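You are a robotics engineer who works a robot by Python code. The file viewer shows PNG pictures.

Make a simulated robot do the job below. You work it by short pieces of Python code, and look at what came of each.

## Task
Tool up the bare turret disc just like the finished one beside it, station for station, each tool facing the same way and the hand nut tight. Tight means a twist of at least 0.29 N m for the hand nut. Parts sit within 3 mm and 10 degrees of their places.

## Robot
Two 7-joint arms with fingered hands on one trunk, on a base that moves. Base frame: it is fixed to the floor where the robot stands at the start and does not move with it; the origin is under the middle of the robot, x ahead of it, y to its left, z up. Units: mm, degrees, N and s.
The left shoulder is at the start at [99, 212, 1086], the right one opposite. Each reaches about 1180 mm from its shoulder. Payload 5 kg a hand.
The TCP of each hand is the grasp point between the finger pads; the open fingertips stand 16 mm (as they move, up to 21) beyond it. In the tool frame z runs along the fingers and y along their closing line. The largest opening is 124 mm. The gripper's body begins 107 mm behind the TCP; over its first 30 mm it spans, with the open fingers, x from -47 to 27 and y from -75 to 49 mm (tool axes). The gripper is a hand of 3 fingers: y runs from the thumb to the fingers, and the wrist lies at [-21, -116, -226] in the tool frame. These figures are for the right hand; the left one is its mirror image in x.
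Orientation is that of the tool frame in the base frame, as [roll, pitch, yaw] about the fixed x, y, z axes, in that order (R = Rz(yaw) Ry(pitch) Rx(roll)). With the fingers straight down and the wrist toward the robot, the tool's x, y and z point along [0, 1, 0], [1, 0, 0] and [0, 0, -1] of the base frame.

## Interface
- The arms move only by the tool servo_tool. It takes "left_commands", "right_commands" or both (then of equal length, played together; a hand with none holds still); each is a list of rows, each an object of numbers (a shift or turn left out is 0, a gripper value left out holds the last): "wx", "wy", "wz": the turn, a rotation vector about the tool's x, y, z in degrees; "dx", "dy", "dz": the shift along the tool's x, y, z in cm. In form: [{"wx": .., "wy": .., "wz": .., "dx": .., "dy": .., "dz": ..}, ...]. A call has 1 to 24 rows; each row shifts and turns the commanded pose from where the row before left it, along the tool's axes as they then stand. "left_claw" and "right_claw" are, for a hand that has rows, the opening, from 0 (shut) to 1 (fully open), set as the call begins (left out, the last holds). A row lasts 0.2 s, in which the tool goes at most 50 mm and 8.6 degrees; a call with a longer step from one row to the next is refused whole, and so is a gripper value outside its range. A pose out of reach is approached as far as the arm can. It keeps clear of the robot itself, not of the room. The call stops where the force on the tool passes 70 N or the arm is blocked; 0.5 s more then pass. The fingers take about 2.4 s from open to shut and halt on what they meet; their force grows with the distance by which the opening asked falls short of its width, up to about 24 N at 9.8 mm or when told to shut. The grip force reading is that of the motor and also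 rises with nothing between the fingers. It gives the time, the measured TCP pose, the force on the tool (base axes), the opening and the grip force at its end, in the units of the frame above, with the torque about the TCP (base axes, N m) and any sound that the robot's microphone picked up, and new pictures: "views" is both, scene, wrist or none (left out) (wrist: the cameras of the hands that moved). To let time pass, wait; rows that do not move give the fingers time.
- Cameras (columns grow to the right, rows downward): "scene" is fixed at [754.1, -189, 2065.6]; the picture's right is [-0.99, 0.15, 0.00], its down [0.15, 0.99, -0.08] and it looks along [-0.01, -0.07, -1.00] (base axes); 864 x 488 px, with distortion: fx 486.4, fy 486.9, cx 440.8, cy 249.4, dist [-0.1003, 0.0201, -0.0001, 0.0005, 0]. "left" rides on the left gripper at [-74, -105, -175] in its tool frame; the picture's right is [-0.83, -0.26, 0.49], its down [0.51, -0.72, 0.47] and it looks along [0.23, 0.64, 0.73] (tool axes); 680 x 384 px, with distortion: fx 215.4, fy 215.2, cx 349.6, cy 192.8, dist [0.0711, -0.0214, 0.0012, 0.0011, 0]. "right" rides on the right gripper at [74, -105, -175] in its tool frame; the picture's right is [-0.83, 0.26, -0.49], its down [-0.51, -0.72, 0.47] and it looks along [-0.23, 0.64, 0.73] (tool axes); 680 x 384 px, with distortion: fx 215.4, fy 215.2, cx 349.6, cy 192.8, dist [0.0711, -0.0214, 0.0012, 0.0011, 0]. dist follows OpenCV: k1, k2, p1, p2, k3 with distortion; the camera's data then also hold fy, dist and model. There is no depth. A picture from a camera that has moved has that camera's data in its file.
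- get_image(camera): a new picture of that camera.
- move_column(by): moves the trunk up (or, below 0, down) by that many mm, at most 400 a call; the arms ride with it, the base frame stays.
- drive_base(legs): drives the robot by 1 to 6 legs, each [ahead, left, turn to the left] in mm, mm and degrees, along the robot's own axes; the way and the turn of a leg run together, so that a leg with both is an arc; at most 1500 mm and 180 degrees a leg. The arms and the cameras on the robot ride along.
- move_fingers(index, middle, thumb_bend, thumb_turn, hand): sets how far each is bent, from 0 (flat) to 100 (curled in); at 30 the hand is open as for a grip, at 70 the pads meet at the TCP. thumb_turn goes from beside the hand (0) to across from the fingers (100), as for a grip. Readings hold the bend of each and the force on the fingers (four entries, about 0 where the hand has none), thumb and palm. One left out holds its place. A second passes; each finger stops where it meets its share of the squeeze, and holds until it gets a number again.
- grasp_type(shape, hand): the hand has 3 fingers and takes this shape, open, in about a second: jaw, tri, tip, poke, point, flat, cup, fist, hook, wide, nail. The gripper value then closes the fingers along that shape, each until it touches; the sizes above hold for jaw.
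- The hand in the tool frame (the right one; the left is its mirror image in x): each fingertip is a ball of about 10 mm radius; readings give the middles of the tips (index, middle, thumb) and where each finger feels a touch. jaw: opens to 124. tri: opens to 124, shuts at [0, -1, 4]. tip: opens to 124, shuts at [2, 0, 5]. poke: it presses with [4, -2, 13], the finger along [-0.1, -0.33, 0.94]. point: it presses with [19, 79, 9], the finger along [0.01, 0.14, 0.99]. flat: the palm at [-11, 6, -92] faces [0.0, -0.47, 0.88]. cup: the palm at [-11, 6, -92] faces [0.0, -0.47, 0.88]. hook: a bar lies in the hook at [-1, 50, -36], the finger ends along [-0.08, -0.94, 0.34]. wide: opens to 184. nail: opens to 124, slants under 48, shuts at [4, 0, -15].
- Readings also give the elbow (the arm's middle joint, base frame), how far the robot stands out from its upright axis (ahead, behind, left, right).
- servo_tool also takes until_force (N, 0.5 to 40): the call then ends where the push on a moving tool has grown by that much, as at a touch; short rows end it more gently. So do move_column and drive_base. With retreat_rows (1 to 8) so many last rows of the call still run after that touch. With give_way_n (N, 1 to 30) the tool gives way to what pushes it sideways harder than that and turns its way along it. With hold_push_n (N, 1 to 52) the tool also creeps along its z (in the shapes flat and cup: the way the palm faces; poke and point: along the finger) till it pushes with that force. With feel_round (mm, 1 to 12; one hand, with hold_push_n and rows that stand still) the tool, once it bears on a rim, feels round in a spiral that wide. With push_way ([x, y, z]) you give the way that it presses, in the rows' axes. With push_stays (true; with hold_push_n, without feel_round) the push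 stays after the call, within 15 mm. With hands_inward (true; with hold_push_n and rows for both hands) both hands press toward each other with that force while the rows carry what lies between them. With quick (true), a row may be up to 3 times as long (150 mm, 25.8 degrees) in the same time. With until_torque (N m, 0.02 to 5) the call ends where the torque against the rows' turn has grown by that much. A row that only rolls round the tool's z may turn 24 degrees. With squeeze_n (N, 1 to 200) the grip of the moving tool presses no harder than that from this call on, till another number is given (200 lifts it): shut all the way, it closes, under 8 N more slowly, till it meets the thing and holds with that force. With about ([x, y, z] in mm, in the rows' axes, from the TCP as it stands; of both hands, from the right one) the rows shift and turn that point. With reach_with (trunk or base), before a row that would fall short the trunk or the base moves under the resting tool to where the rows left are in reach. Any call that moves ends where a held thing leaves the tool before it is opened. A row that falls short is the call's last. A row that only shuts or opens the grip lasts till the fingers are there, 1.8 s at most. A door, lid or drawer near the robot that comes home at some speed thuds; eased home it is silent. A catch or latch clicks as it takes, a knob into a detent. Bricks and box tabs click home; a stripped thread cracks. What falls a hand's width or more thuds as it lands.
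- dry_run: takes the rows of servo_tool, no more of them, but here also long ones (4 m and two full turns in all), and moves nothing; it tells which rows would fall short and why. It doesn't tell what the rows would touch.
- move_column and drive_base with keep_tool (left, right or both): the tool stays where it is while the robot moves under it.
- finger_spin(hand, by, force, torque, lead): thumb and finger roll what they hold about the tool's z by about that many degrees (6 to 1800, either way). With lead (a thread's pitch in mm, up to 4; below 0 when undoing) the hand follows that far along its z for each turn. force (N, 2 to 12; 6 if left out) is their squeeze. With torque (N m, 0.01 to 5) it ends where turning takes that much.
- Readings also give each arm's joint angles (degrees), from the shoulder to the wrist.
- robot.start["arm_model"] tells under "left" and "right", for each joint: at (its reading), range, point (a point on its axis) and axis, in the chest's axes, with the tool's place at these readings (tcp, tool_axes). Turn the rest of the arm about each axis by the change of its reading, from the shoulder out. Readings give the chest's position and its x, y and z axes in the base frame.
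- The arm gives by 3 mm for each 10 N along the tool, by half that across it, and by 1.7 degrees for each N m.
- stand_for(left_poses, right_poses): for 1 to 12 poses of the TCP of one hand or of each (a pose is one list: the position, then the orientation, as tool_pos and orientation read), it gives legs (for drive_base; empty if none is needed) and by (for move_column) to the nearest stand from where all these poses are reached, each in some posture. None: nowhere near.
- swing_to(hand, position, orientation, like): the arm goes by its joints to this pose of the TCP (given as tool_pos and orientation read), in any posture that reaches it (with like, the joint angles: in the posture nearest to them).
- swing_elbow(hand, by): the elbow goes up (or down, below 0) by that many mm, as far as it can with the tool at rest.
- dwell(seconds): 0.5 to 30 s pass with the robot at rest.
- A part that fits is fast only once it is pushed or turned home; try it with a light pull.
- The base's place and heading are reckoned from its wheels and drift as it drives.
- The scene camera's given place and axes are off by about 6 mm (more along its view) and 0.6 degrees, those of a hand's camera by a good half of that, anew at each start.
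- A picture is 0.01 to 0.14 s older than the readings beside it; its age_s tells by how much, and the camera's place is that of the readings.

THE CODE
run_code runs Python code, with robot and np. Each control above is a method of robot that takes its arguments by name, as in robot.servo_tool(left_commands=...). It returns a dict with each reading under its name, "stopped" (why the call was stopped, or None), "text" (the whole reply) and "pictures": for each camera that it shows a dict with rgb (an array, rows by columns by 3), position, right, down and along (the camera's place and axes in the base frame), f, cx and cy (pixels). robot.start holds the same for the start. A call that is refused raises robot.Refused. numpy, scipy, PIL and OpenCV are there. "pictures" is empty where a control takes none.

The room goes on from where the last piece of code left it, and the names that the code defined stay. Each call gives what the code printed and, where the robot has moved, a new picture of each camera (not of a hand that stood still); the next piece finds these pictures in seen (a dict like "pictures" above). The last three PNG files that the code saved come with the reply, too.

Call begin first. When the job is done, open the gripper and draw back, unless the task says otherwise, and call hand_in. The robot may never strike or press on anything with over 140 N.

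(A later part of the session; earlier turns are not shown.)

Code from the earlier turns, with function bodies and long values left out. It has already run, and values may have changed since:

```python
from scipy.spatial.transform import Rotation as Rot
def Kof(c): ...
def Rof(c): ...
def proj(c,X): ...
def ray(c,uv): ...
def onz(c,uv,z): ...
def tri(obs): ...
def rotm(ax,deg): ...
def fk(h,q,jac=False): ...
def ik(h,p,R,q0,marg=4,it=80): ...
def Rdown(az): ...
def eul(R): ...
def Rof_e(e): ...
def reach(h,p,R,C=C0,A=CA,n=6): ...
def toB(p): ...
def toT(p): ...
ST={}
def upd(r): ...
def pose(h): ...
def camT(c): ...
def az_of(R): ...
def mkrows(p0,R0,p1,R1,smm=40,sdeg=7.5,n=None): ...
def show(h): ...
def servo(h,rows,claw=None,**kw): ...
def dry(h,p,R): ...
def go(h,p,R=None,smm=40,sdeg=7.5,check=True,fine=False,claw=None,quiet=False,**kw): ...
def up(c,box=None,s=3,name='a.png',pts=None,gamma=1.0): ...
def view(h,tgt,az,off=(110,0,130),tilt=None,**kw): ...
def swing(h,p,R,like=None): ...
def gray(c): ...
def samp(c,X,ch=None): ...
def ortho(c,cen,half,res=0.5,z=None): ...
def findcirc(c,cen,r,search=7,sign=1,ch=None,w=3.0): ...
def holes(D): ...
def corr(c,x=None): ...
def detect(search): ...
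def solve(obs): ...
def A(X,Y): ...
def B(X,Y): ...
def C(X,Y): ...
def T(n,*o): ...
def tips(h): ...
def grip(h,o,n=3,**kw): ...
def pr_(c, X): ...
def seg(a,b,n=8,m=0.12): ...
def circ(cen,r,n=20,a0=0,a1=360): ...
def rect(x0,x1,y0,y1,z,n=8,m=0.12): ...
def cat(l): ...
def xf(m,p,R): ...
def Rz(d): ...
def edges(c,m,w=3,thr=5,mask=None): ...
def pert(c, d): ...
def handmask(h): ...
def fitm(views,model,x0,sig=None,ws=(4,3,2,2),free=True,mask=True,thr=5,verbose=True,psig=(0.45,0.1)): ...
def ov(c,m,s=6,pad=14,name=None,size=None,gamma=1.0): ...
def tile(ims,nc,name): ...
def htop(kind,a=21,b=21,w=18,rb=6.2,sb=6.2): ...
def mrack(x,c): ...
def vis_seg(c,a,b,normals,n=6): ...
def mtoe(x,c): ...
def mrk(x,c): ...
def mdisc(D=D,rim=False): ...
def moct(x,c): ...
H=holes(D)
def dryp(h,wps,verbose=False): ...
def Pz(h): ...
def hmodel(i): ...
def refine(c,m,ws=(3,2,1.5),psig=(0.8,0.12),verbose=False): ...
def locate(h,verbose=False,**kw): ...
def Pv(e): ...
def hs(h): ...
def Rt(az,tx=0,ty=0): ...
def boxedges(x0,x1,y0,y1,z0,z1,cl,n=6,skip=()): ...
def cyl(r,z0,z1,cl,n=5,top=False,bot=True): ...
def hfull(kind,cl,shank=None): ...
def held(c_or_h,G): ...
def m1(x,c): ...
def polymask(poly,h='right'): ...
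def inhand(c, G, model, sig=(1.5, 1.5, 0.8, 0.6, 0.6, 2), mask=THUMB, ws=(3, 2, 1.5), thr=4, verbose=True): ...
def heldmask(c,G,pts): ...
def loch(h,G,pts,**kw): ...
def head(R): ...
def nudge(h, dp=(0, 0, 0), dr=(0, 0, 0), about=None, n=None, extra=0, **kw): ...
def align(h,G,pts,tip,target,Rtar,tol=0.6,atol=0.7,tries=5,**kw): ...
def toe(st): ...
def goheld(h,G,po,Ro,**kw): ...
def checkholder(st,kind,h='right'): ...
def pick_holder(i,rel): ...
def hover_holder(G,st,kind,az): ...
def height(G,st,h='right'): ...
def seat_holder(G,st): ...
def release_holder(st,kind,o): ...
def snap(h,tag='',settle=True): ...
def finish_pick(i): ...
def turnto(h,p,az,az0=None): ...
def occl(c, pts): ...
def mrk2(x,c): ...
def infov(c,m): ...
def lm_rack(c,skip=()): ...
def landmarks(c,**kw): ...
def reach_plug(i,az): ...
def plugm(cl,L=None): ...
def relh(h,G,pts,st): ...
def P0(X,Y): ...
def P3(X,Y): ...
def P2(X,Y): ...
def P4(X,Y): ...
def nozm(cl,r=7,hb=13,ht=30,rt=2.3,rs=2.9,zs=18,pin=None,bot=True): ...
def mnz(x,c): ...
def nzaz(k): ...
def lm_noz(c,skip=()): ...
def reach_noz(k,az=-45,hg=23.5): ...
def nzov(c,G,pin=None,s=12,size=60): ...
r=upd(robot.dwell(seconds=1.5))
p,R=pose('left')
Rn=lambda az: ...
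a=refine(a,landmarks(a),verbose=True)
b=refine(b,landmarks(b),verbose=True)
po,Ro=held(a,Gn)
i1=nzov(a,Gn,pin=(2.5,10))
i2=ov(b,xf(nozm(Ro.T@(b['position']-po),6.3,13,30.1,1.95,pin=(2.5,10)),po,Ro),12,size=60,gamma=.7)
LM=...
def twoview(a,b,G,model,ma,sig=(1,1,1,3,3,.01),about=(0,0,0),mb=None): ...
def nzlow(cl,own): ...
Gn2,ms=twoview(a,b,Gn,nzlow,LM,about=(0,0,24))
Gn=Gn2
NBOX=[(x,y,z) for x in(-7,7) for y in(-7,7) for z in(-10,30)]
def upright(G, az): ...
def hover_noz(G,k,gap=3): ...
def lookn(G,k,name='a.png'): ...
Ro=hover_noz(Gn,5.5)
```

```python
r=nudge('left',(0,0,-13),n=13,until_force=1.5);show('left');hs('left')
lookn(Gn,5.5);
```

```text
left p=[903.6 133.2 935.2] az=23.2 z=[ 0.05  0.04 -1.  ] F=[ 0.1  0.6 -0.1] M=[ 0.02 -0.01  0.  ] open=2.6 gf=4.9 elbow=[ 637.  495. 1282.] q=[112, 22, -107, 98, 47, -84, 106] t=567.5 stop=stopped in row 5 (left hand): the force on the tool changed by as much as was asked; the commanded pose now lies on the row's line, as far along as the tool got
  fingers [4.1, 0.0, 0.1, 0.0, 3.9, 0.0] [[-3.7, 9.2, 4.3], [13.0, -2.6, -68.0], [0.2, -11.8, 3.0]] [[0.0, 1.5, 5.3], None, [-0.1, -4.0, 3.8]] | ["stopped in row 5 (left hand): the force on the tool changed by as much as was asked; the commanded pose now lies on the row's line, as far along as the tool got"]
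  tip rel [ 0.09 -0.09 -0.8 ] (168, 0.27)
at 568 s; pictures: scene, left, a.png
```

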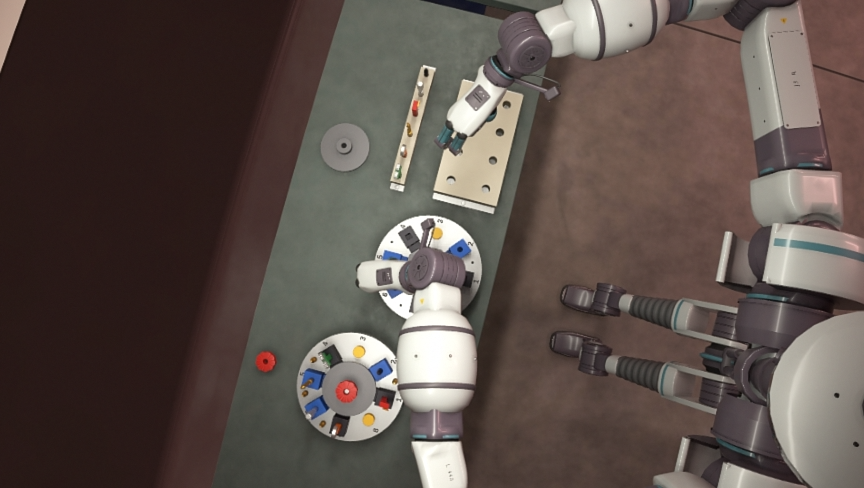

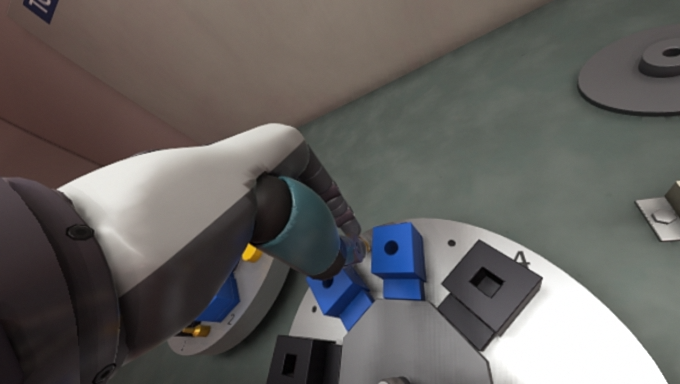

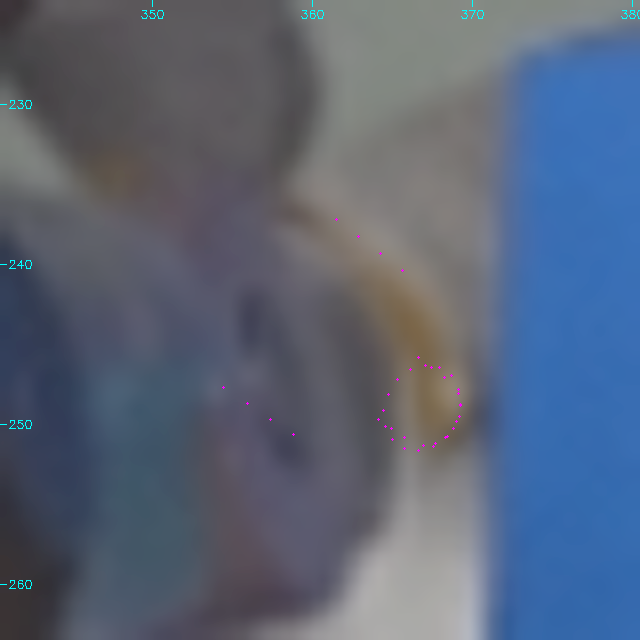

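```python
def snapavg(h,n=4):
    c=snap(h);acc=c['rgb'].astype(float)
    for i in range(n-1):acc+=robot.get_image(camera=h)['pictures'][h]['rgb']
    c['rgb']=np.clip(acc/n+.5,0,255).astype(np.uint8);c.pop('g',None);gray(c);return c
a0=snapavg('left')
nudge('left',(0,0,5),n=3);a1=snapavg('left')
nudge('left',(0,0,60),n=5);
goheld('left',Gn,[880,50,965],upright(Gn,-22),smm=20);hs('left')
a=snapavg('left')
tile([up(c,(340,225,380,265),14,None,gamma=.7) for c in(a0,a1,a)],3,'a.png')
```

```text
left p=[880.   50.8 993.1] az=-22.1 z=[ 0.07  0.   -1.  ] F=[-0.8 -0.5 -1. ] M=[ 0.02  0.01 -0.02] open=0.7 gf=4.9 elbow=[ 627.  526. 1308.] q=[117, 26, -104, 104, 52, -58, 70] t=573.2 stop=None
  fingers [7.6, 0.1, 0.0, 0.0, 7.7, 0.1] [[-4.0, 9.1, 5.1], [13.8, -2.4, -71.2], [-0.4, -11.2, 2.9]] [[-0.9, 2.6, 5.3], None, [0.3, -1.1, 5.5]] | []
at 574 s; pictures: scene, left, a.png
```

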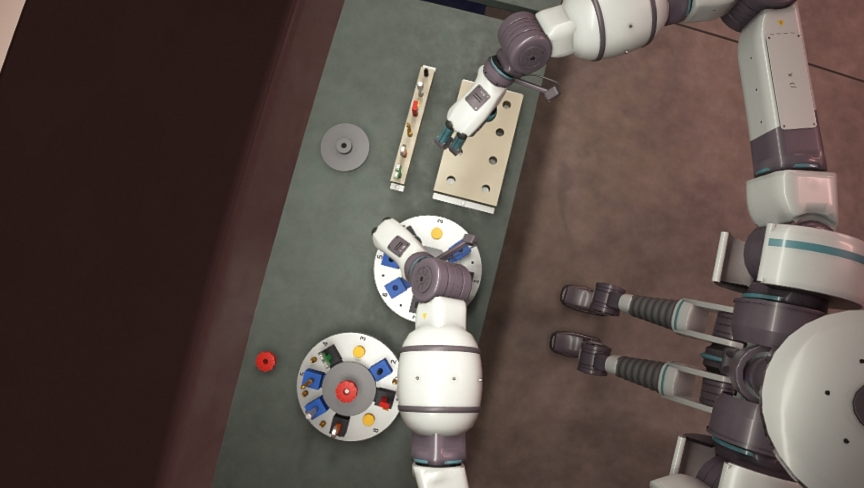

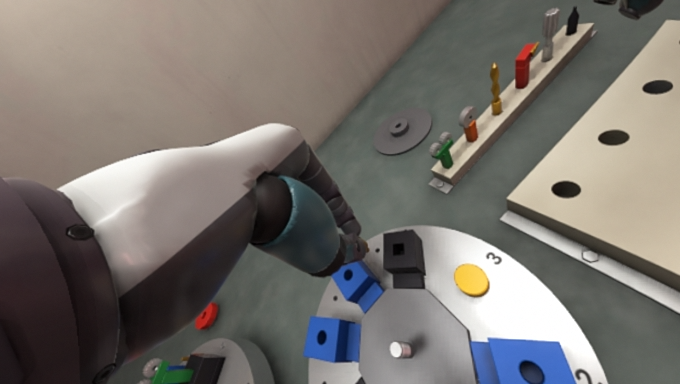

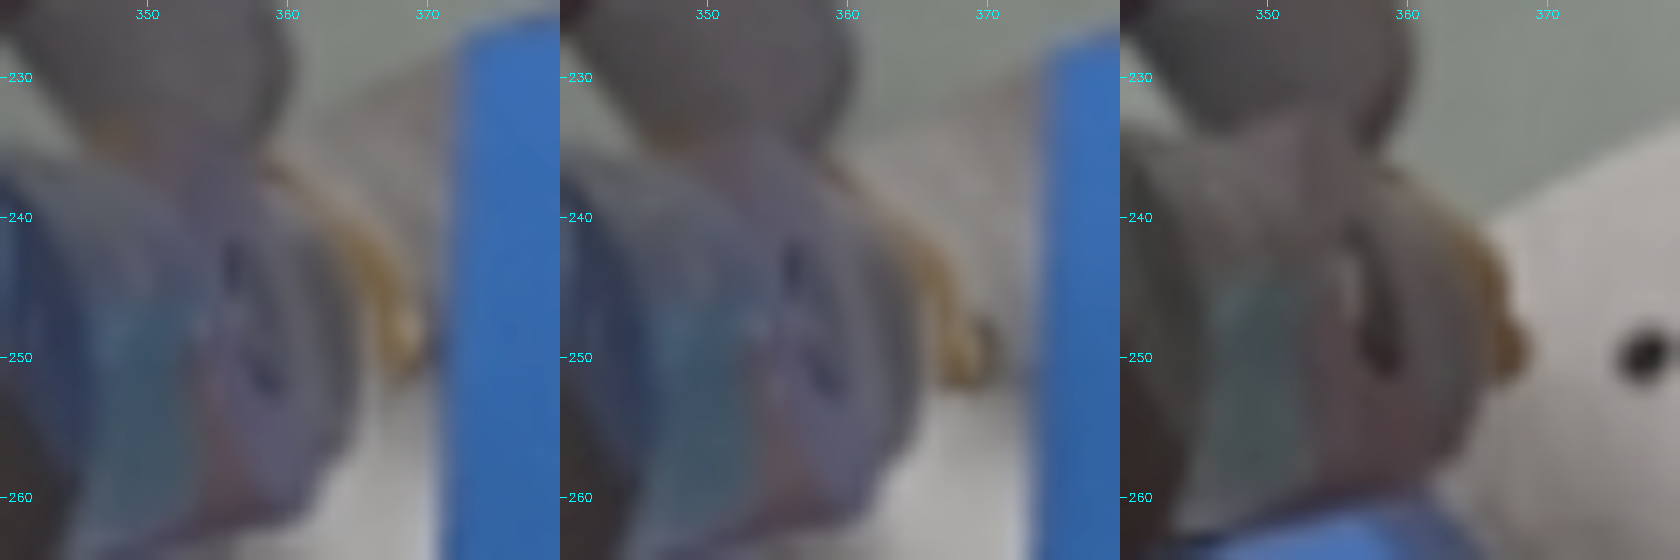

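```python
for i in range(10):
    servo('left',[{}]*2);print(ST['time_s'],ST['left_gripper_force'],ST['left_finger forces'],ST['left_bend'],ST['left_opening'],ST['left_wrist_force'],ST['left_fingertips'][0],ST['left_fingertips'][2])
print(ST['text'].split('\n')[-1])
```

```text
574.1 4.8 [3.7, 0.0, 0.0, 0.0, 3.5, 0.0] [68.0, 100.0, 70.0, 100.0] 0.1 [0.0, 0.5, 0.1] [-3.4, 9.5, 5.2] [0.5, -11.4, 4.2]
574.6 4.9 [3.6, 0.0, 0.1, 0.0, 3.5, 0.0] [68.0, 100.0, 70.0, 100.0] 0.1 [0.3, -0.5, 0.3] [-3.4, 9.5, 5.2] [0.5, -11.4, 4.2]
575.1 4.8 [3.6, 0.0, 0.0, 0.0, 3.5, 0.0] [68.0, 100.0, 70.0, 100.0] 0.1 [-0.4, 1.1, -0.2] [-3.4, 9.5, 5.2] [0.5, -11.4, 4.2]
575.6 4.4 [3.7, 0.0, 0.0, 0.0, 3.5, 0.0] [68.0, 100.0, 70.0, 100.0] 0.1 [-0.6, -0.5, 0.2] [-3.4, 9.5, 5.2] [0.5, -11.4, 4.2]
576.1 4.6 [3.6, 0.0, 0.1, 0.0, 3.5, 0.0] [68.0, 100.0, 70.0, 100.0] 0.1 [0.6, -0.3, 0.1] [-3.4, 9.5, 5.2] [0.5, -11.4, 4.2]
576.6 4.2 [3.6, 0.0, 0.0, 0.0, 3.5, 0.1] [68.0, 100.0, 70.0, 100.0] 0.1 [0.7, 0.2, -0.1] [-3.4, 9.5, 5.2] [0.5, -11.4, 4.2]
577.1 4.5 [3.5, 0.0, 0.0, 0.0, 3.4, 0.1] [68.0, 100.0, 70.0, 100.0] 0.1 [0.6, -0.8, -0.2] [-3.4, 9.5, 5.2] [0.5, -11.4, 4.2]
577.6 4.9 [3.6, 0.0, 0.0, 0.0, 3.5, 0.0] [68.0, 100.0, 70.0, 100.0] 0.1 [0.4, 0.3, 0.0] [-3.4, 9.5, 5.2] [0.5, -11.4, 4.2]
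578.1 4.9 [3.6, 0.0, 0.0, 0.1, 3.5, 0.1] [68.0, 100.0, 70.0, 100.0] 0.1 [0.5, 0.0, -0.7] [-3.4, 9.5, 5.2] [0.5, -11.4, 4.2]
578.6 4.3 [3.6, 0.0, 0.0, 0.0, 3.5, 0.1] [68.0, 100.0, 70.0, 100.0] 0.1 [0.1, 0.3, -0.7] [-3.4, 9.5, 5.2] [0.5, -11.4, 4.2]
chest axes: [[0.8572, -0.3366, -0.3898], [0.3655, 0.9308, 0.0], [0.3628, -0.1425, 0.9209]]
at 579 s; pictures: scene
```

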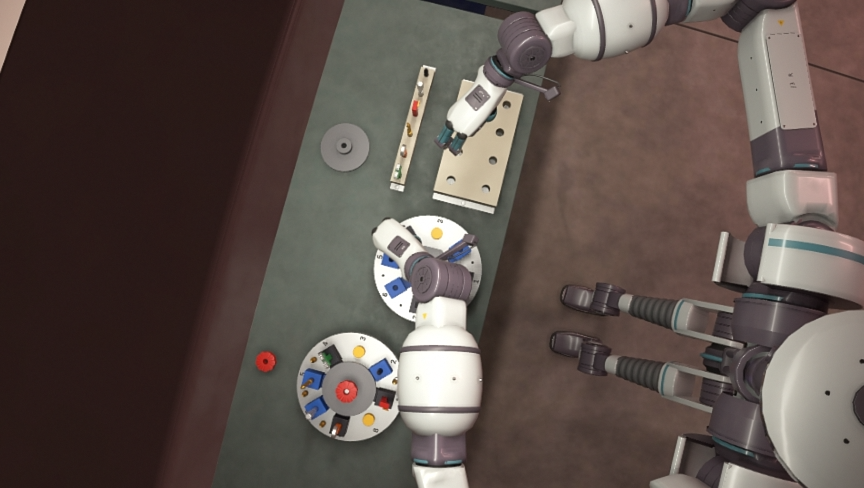

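```python
go('right',[1000,-200,1040],Rt(65,-20))
go('right',[1085,-60,1000],Rt(70,-20))
go('right',[1085,-50,945],Rt(70,-20),smm=15)
Ro=upright(Gn,nzaz(4.5))
goheld('left',Gn,H[4.5]+[0,0,10+30],Ro,smm=12)
def both(G,k,fit=True,name='a.png'):
    a=snapavg('left',2);a['mask']=heldmask(a,G,NBOX);a=refine(a,landmarks(a))
    b=snapavg('right',2);b=refine(b,landmarks(b))
    if fit:G,ms=twoview(a,b,G,nzlow,LM,about=(0,0,24),sig=(.7,.7,1,5,5,.01))
    po,Ro=held(a,G);pt=po+Ro@[0,0,-10];print('  tip rel',(pt-H[k]).round(2),'tilt',np.degrees(Ro[:2,2]).round(1),a['q'],b['q'],'G',(G[0]+G[1]@[0,0,-10]).round(2))
    ims=[]
    for c in(a,b):
        m=cat([xf(nzlow(Ro.T@(c['position']-po),c is a),po,Ro),circ(H[k],2.9,16)])
        ims.append(ov(c,m,14,size=50,gamma=.7))
    tile(ims,2,name);return G,pt-H[k],a,b
G2,d,a,b=both(Gn,4.5)
```

```text
right p=[1000.1 -201.4 1041.1] az=64.8 z=[ 0.15  0.31 -0.94] F=[ 0.1 -0.1 -0.8] M=[ 0.03  0.01 -0.01] open=31.0 gf=0.1 elbow=[ 508. -450. 1246.] q=[106, 55, -86, 68, 139, -56, -70] t=581.0 stop=None
right p=[1084.   -59.8  998.1] az=70.0 z=[ 0.12  0.33 -0.94] F=[ 0.  -0.3  0.7] M=[ 0.02 -0.   -0.03] open=31.0 gf=0.1 elbow=[ 610. -321. 1217.] q=[103, 35, -85, 49, 139, -58, -74] t=583.2 stop=None
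right p=[1087.   -50.6  944.6] az=70.1 z=[ 0.12  0.32 -0.94] F=[0.4 0.4 0.5] M=[-0.02 -0.02  0.01] open=31.0 gf=0.0 elbow=[ 612. -302. 1190.] q=[100, 32, -84, 46, 139, -57, -78] t=585.0 stop=None
left p=[901.9  50.1 967.4] az=-21.9 z=[ 0.07 -0.   -1.  ] F=[ 0.  -0.3  0.4] M=[0.01 0.   0.  ] open=0.1 gf=4.5 elbow=[ 636.  517. 1293.] q=[116, 24, -105, 100, 51, -56, 68] t=586.2 stop=None
fit [ 0.78 -0.04  1.52 -0.77  0.59 -0.  ] sd [0.47 0.49 0.31 1.22 1.14 0.01] n 42 med|r| 0.49
  tip rel [-0.99  2.27 28.85] tilt [-0.9 -0.4] (136, 0.15) (172, 0.24) G [-0.59 -1.66 39.09]
at 587 s; pictures: scene, right, left, a.png
```

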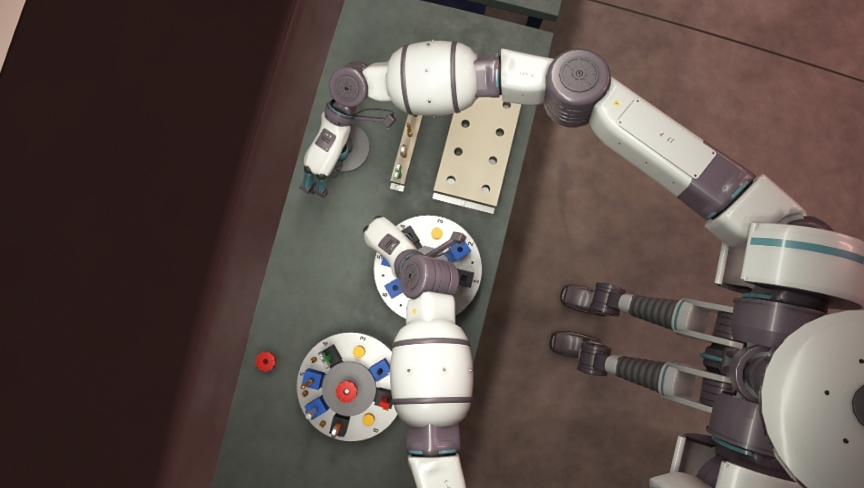

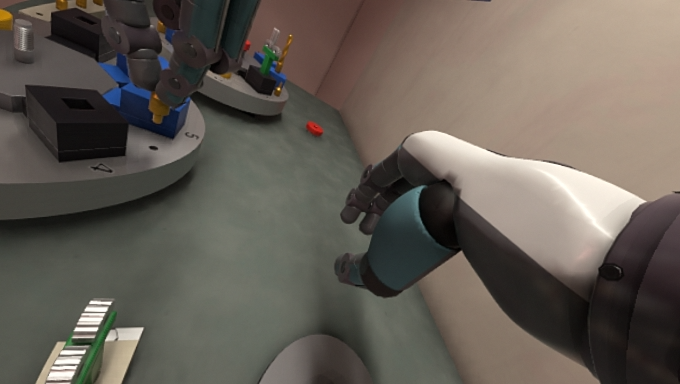

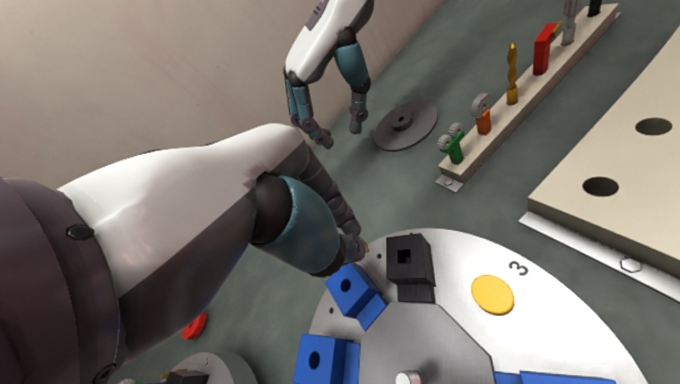

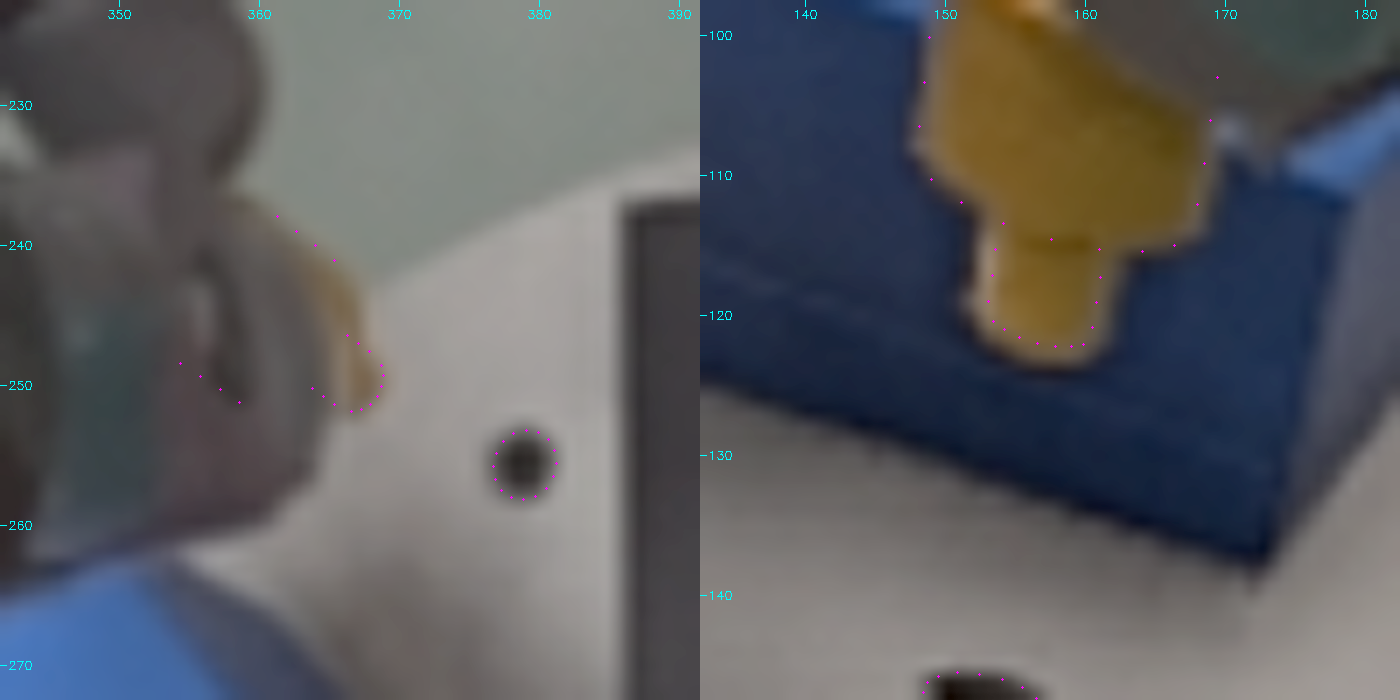

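```python
def mpin(x,c):
    po,Ro=held(a,G2);cl=Ro.T@(c['position']-po)
    return xf(cat([cyl(x[0],0,12,cl,6),cyl(x[1],-x[2],-4,cl,5)]),po+[x[3],0,x[4]],Ro)
x,_=fitm([b],mpin,[6.4,2.85,11,0,0],free=False,mask=False,ws=(2,1.5,1.5))
fitm([b],lambda x,c:circ(H[4.5]+[x[1],x[2],0],x[0],24),[3,0,0],free=False,mask=False,ws=(2,1.5))
PL_=float(x[2]);PR_=float(x[1])
def nzlow(cl,own):
    return cat([cyl(6.4,0,12,cl,4,bot=not own),cyl(PR_-(.3 if own else 0),-PL_,-5,cl,3)])
def both(G,k,fit=True,name='a.png'):
    a=snapavg('left',2);a['mask']=heldmask(a,G,NBOX);a=refine(a,landmarks(a))
    b=snapavg('right',2);b=refine(b,landmarks(b))
    if fit:G,ms=twoview(a,b,G,nzlow,LM,about=(0,0,24),sig=(.7,.7,1,5,5,.01))
    po,Ro=held(a,G);pt=po+Ro@[0,0,-PL_];print('  tip rel',(pt-H[k]).round(2),'tilt',np.degrees(Ro[:2,2]).round(1),a['q'],b['q'],'G',(G[0]+G[1]@[0,0,-PL_]).round(2))
    ims=[]
    for c in(a,b):
        m=cat([xf(nzlow(Ro.T@(c['position']-po),c is a),po,Ro),circ(H[k],2.9,16)])
        ims.append(ov(c,m,14,size=50,gamma=.7))
    tile(ims,2,name);return G,pt-H[k],a,b
G2,d,a,b=both(G2,4.5)
nudge('left',-d+[0,0,10],n=4)
G2,d,a,b=both(G2,4.5)
nudge('left',-d+[0,0,3],n=4)
G2,d,a,b=both(G2,4.5,fit=False)
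```

```text
fit [ 6.31  3.1  10.84  0.03  0.3 ] sd [0.14 0.13 0.45 0.09 0.32] n 35 med|r| 0.17
fit [2.96 0.19 0.29] sd [0.13 0.16 0.23] n 24 med|r| 0.05
fit [ 0.24  0.06 -0.24  0.1  -0.17 -0.  ] sd [0.44 0.42 0.23 0.91 1.02 0.01] n 42 med|r| 0.23
  tip rel [-0.93  2.42 28.28] tilt [-0.7 -0.3] (137, 0.18) (175, 0.26) G [-0.46 -1.71 39.69]
fit [ 0.02 -0.13  0.06 -0.22  0.58 -0.  ] sd [0.43 0.43 0.28 1.   1.04 0.01] n 38 med|r| 0.25
  tip rel [ 0.79 -0.66 11.01] tilt [-1.1 -0.7] (116, 0.18) (164, 0.27) G [-0.09 -1.7  39.76]
  tip rel [0.43 0.41 3.24] tilt [-1.2 -0.7] (117, 0.16) (169, 0.32) G [-0.09 -1.7  39.76]
at 593 s; pictures: scene, left, a.png
```

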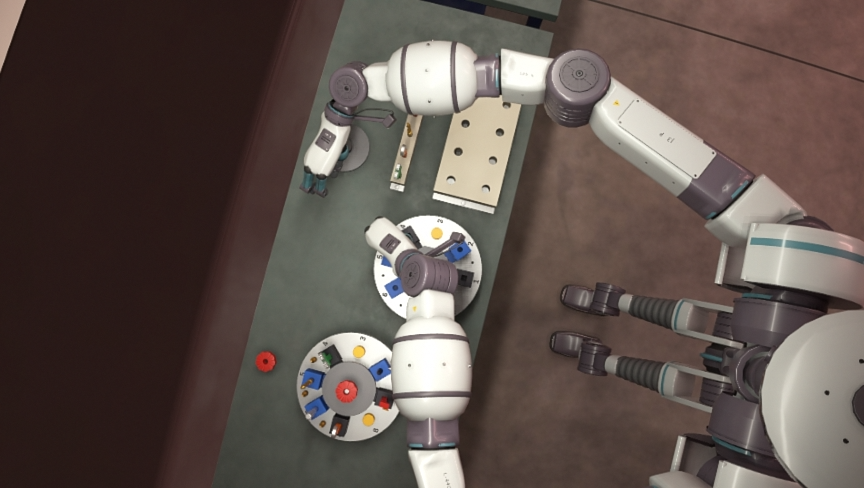

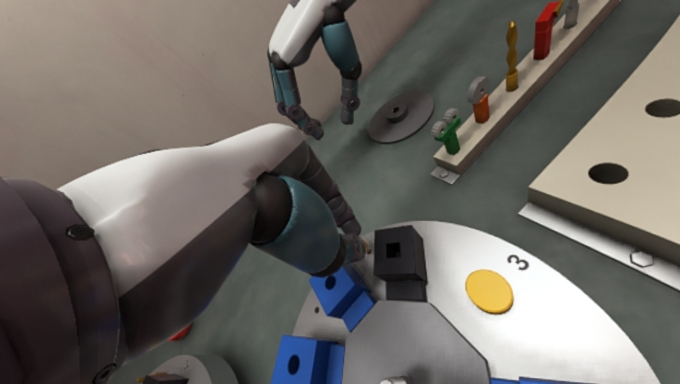

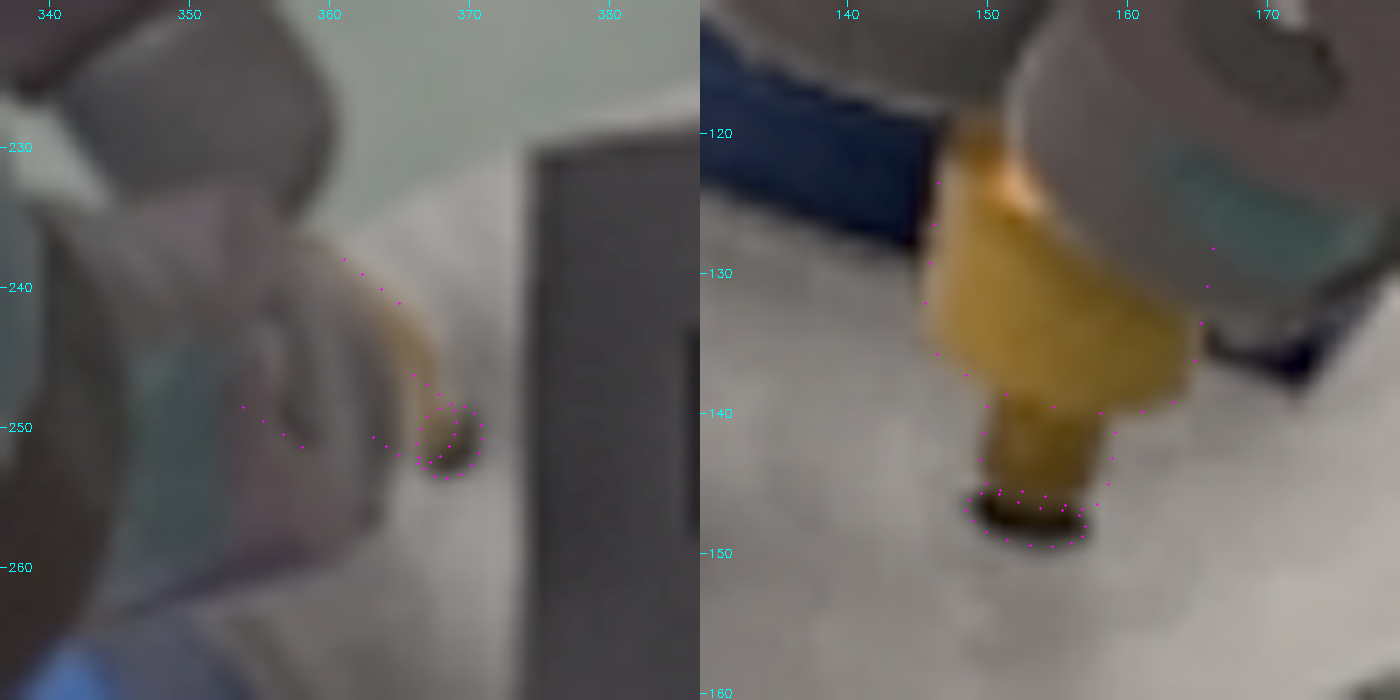

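```python
r=nudge('left',(-0.1,-0.2,-14.5),n=14,until_force=1.5);show('left');hs('left')
G2,d,a,b=both(G2,4.5,fit=False)
```

```text
left p=[902.8  47.7 938.7] az=-21.9 z=[ 0.07 -0.   -1.  ] F=[-0.8  0.  -0.6] M=[ 0.06 -0.03 -0.03] open=0.1 gf=4.2 elbow=[ 634.  507. 1279.] q=[113, 24, -106, 99, 48, -55, 70] t=594.4 stop=stopped in row 7 (left hand): the force on the tool changed by as much as was asked; the commanded pose now lies on the row's line, as far along as the tool got
  fingers [3.6, 0.0, 0.0, 0.1, 3.5, 0.1] [[-3.4, 9.5, 5.2], [13.0, -3.0, -69.1], [0.5, -11.4, 4.2]] [[-0.1, 2.2, 5.6], None, [0.1, -2.4, 4.3]] | ["stopped in row 7 (left hand): the force on the tool changed by as much as was asked; the commanded pose now lies on the row's line, as far along as the tool got"]
  tip rel [-0.68  0.03 -1.8 ] tilt [-1.2 -0.7] (109, 0.21) (155, 0.32) G [-0.09 -1.7  39.76]
at 595 s; pictures: scene, left, a.png
```

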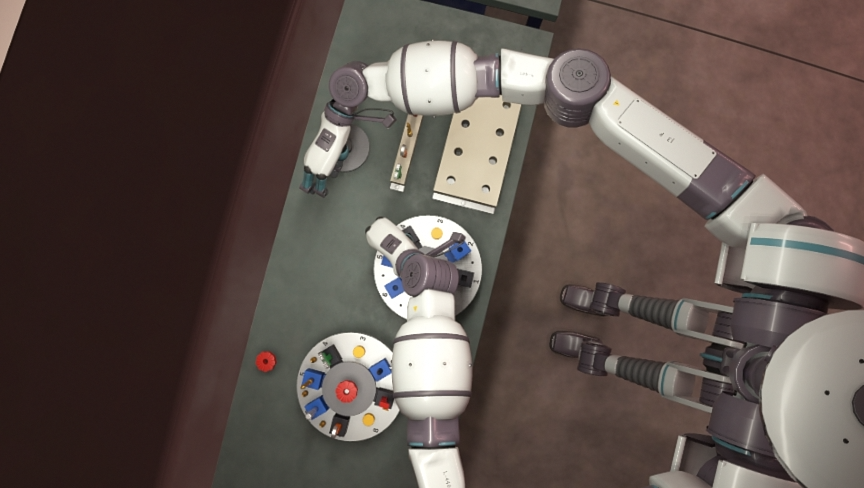

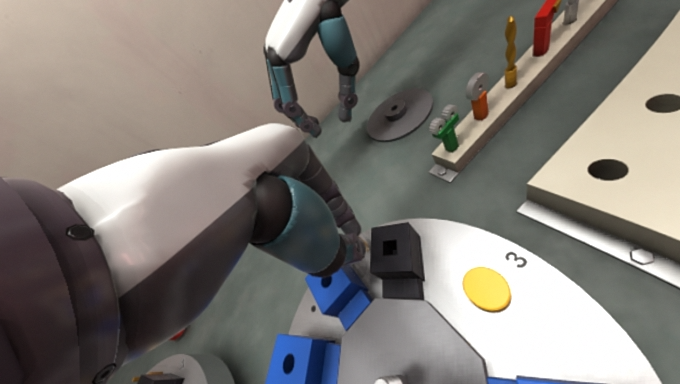

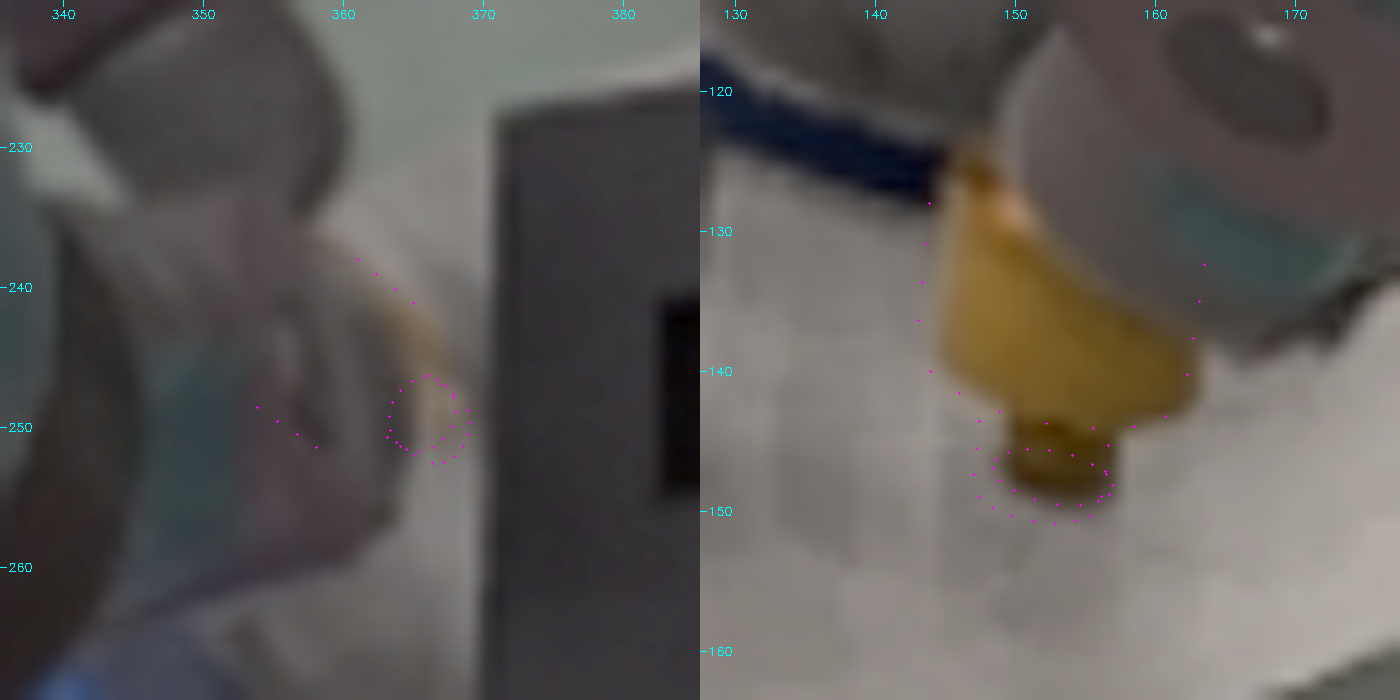

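```python
r=nudge('left',(0.5,0,-10.5),n=10,until_force=3);show('left');hs('left')
G2,d,a,b=both(G2,4.5,fit=False)
```

```text
left p=[904.   48.3 934.3] az=-21.9 z=[ 0.07 -0.   -1.  ] F=[-1.  -0.2 -1.1] M=[ 0.04 -0.    0.  ] open=2.2 gf=9.1 elbow=[ 635.  509. 1273.] q=[113, 24, -106, 98, 48, -55, 70] t=597.0 stop=stopped in row 5 (left hand): the force on the tool changed by as much as was asked; the commanded pose now lies on the row's line, as far along as the tool got
  fingers [7.2, 0.0, 0.1, 0.0, 7.7, 0.0] [[-4.2, 8.6, 4.3], [13.0, -3.3, -71.2], [0.7, -10.3, 3.5]] [[1.0, 2.9, 5.6], None, [-0.6, -2.4, 4.6]] | ["stopped in row 5 (left hand): the force on the tool changed by as much as was asked; the commanded pose now lies on the row's line, as far along as the tool got"]
  tip rel [ 0.89  0.46 -4.38] tilt [-1.2 -0.7] (105, 0.19) (159, 0.34) G [-0.09 -1.7  39.76]
at 598 s; pictures: scene, a.png
```

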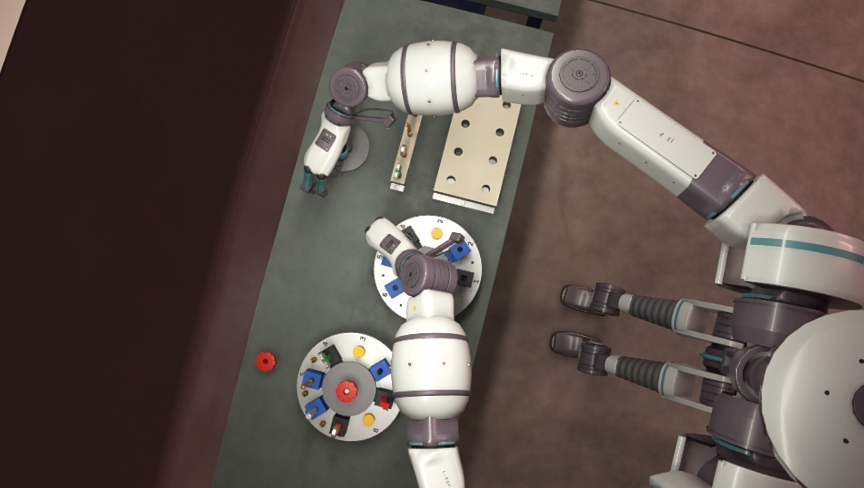

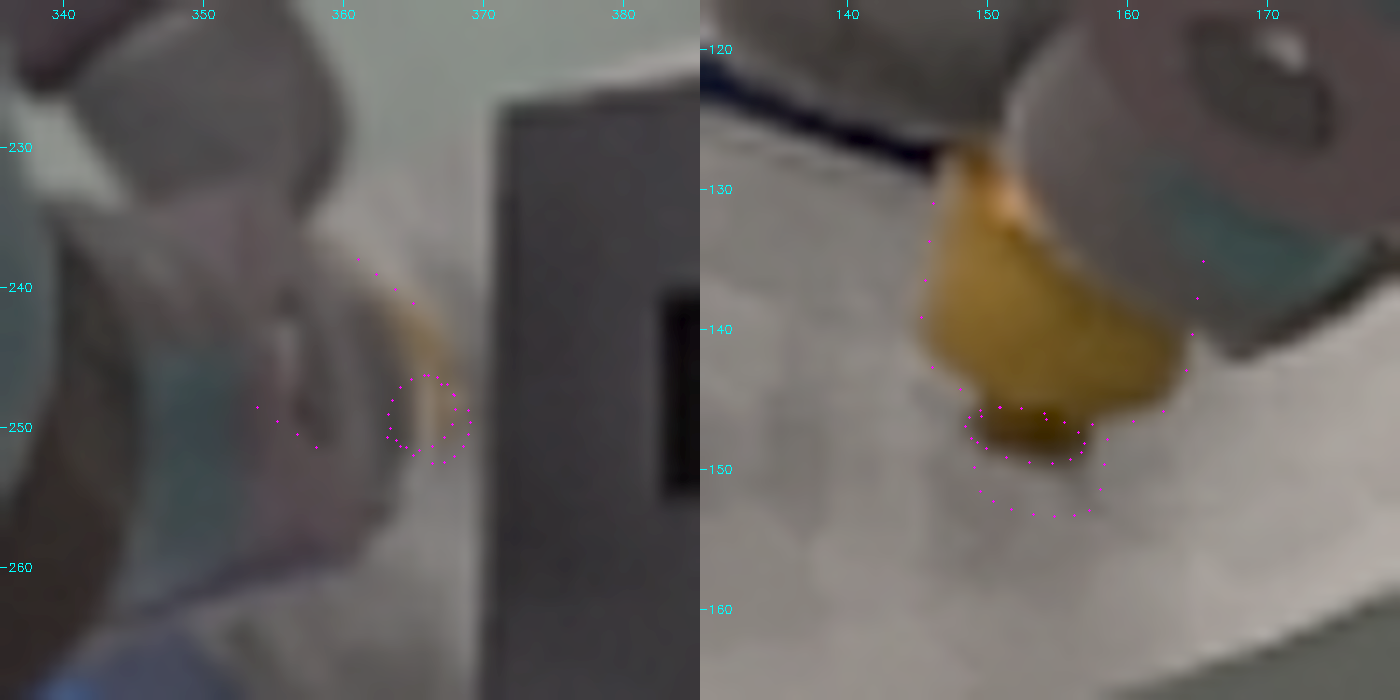

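```python
r=nudge('left',(-0.3,-0.3,-7.5),n=7,until_force=5);show('left');hs('left')
G2,d,a,b=both(G2,4.5,fit=False)
```

```text
left p=[903.7  46.6 932.1] az=-21.9 z=[ 0.07 -0.   -1.  ] F=[-0.4 -0.2  0.8] M=[ 0.03 -0.01  0.02] open=0.3 gf=9.9 elbow=[ 640.  510. 1274.] q=[113, 24, -106, 98, 47, -55, 70] t=599.9 stop=stopped in row 7 (left hand): the force on the tool changed by as much as was asked; the commanded pose now lies on the row's line, as far along as the tool got
  fingers [7.9, 0.1, 0.1, 0.0, 7.9, 0.0] [[-3.4, 8.2, 4.7], [12.8, -2.6, -70.7], [0.1, -10.4, 3.3]] [[1.0, 3.3, 5.2], None, [2.3, -1.4, 5.5]] | ["stopped in row 7 (left hand): the force on the tool changed by as much as was asked; the commanded pose now lies on the row's line, as far along as the tool got"]
  tip rel [ 0.28 -0.18 -7.08] tilt [-1.2 -0.8] (107, 0.17) (146, 0.3) G [-0.09 -1.7  39.76]
at 601 s; pictures: scene, a.png
```

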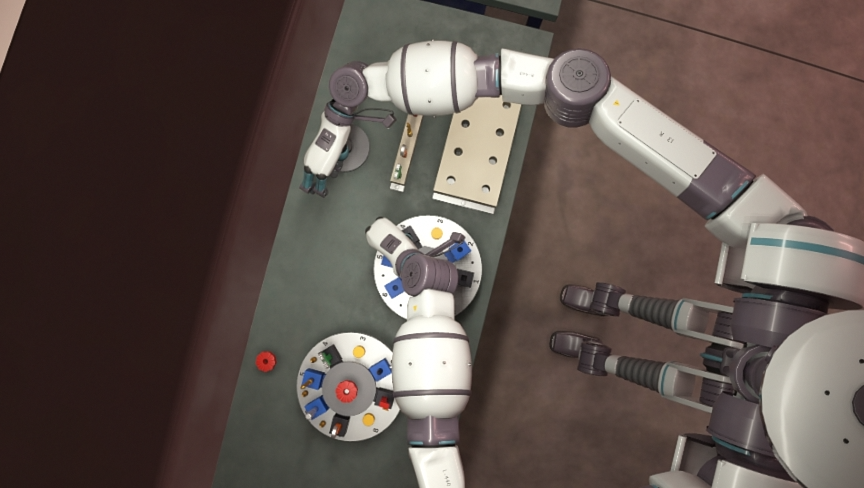

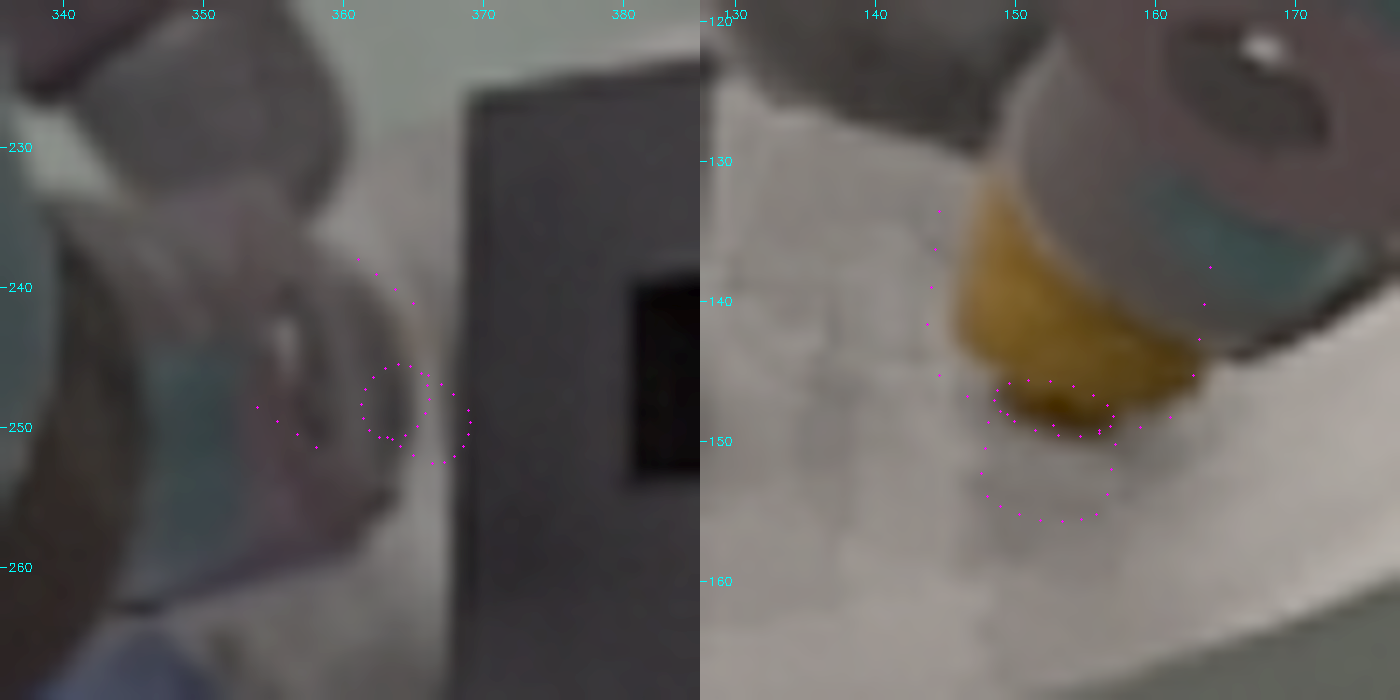

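```python
grip('left',0.1,n=4);show('left');hs('left')
b=snapavg('right',2);b=refine(b,landmarks(b))
i1=ov(b,xf(nozm(b['position']-H[4.5],6.3,13,30.1,1.95),H[4.5],np.eye(3)),12,size=60,gamma=.7)
r=nudge('left',(0,0,25),n=8,until_force=3);show('left')
b=snapavg('right',2);b=refine(b,landmarks(b))
i2=ov(b,xf(nozm(b['position']-H[4.5],6.3,13,30.1,1.95),H[4.5],np.eye(3)),12,size=60,gamma=.7);tile([i1,i2],2,'a.png')
```

```text
left p=[903.4  46.7 931. ] az=-21.9 z=[ 0.07 -0.   -1.  ] F=[-0.2  0.5  0.2] M=[0.03 0.   0.  ] open=12.5 gf=0.1 elbow=[ 633.  509. 1273.] q=[113, 24, -106, 98, 47, -55, 70] t=602.8 stop=None
  fingers [0.1, 0.0, 0.1, 0.0, 0.0, 0.0] [[-3.4, 15.8, 4.7], [12.2, -3.9, -57.1], [-0.8, -16.8, 2.9]] [[0.5, 2.6, 6.5], None, [2.2, -2.4, 5.9]] | []
left p=[903.5  46.9 956.9] az=-21.9 z=[ 0.07 -0.   -1.  ] F=[ 0.3 -0.3  0.3] M=[0. 0. 0.] open=12.5 gf=0.1 elbow=[ 633.  513. 1283.] q=[114, 24, -104, 99, 50, -56, 68] t=605.3 stop=None
at 606 s; pictures: scene, left, a.png
```

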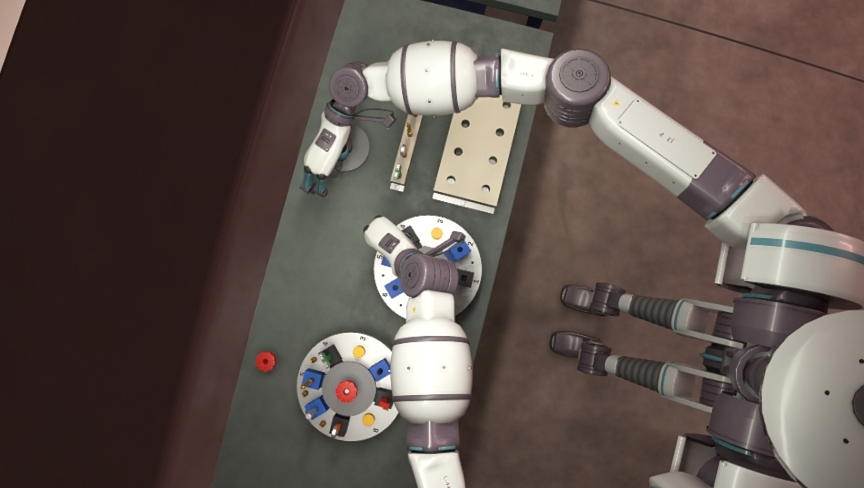

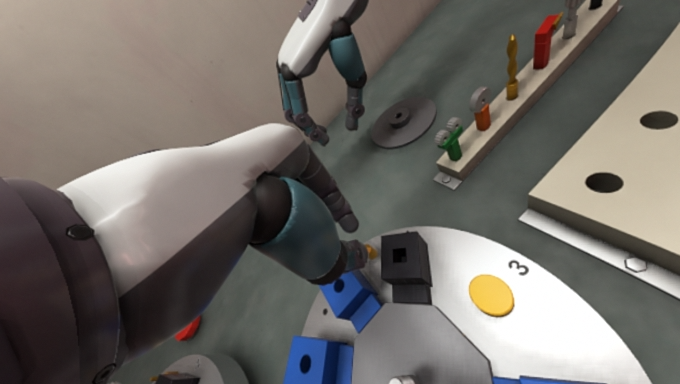

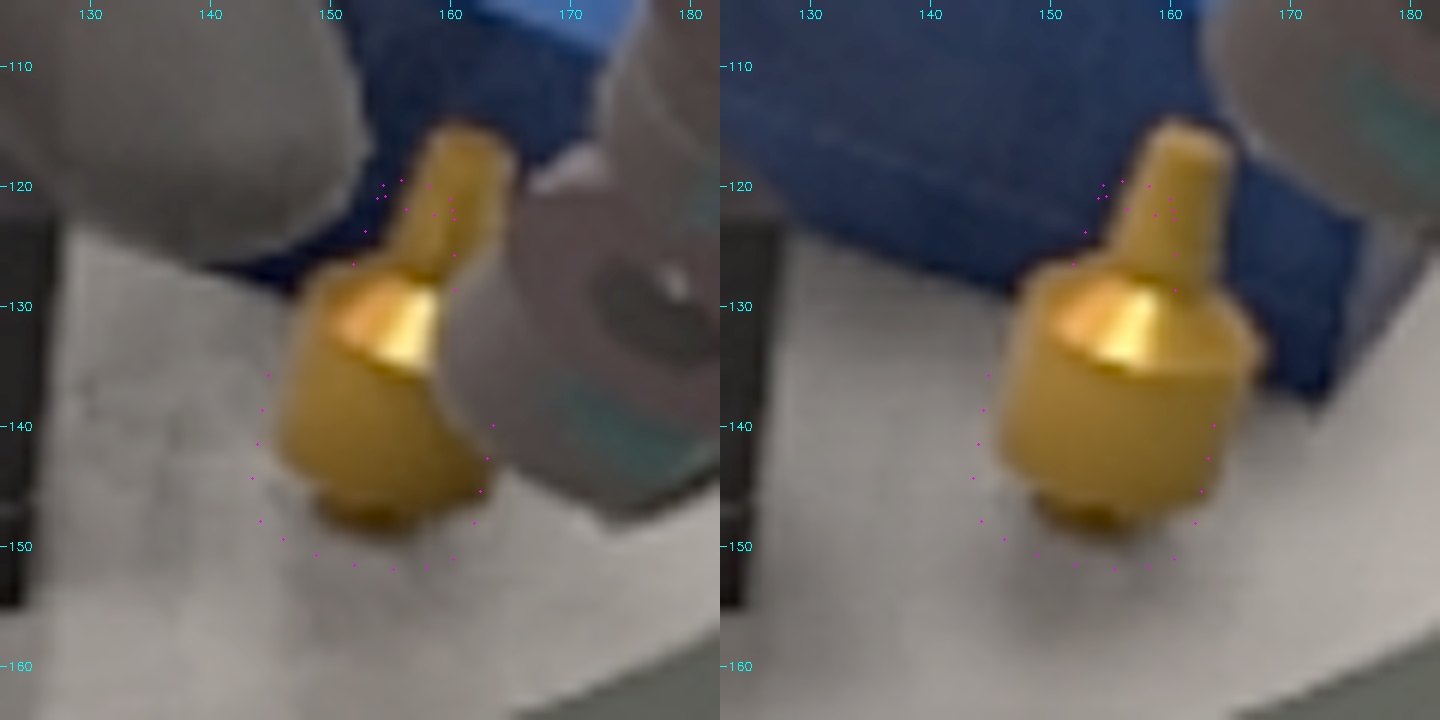

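```python
p,R=pose('left');go('left',[p[0]-5,p[1]+25,1000],-22,smm=15)
upd(robot.grasp_type(shape='poke',hand='left'));print(ST['left_fingertips'],ST['left_bend'])
go('left',[p[0]-5,p[1]+25,975],-22,smm=15)
def fitnoz(k,views,x0=(4,0,0),name='a.png',mask=True):
    def f(x,c):
        R=Rot.from_rotvec(np.radians([-x[2],x[1],0])).as_matrix()
        return xf(nozm(c['position']-H[k],6.3,13,30.1,2.1),H[k]+R@[0,0,x[0]],R)
    x,_=fitm(views,f,x0,sig=[5,4,4],free=False,ws=(4,3,2,1.5),mask=mask)
    tile([ov(c,f(x,c),12,size=50,gamma=.7) for c in views],len(views),name)
    R=Rot.from_rotvec(np.radians([-x[2],x[1],0])).as_matrix()
    return x,H[k]+R@[0,0,x[0]+30.1]
a=snapavg('left',2);a=refine(a,landmarks(a));b=snapavg('right',2);b=refine(b,landmarks(b))
x,top=fitnoz(4.5,[a,b],(4.5,2.5,0),mask=False);print(top-H[4.5])
```

```text
left p=[ 898.8   73.6 1000.7] az=-22.2 z=[ 0.   -0.01 -1.  ] F=[0.3 0.8 0.4] M=[-0.01 -0.01  0.  ] open=12.5 gf=0.1 elbow=[ 622.  538. 1310.] q=[118, 27, -103, 100, 59, -56, 62] t=607.1 stop=None
[[-3.4, 6.8, 6.5], [12.5, -2.9, -53.9], [-15.1, 0.2, -44.2]] [68.0, 92.0, 100.0, 92.0]
left p=[898.3  70.9 974.6] az=-21.7 z=[-0.  0. -1.] F=[0.8 0.3 0.3] M=[-0.    0.01 -0.02] open=0.0 gf=0.0 elbow=[ 630.  531. 1299.] q=[116, 26, -104, 99, 57, -56, 64] t=609.7 stop=None
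fit [5.27 3.47 2.82] sd [0.25 0.26 0.43] n 56 med|r| 0.21
[ 2.14  1.74 35.26]
at 611 s; pictures: scene, left, a.png
```

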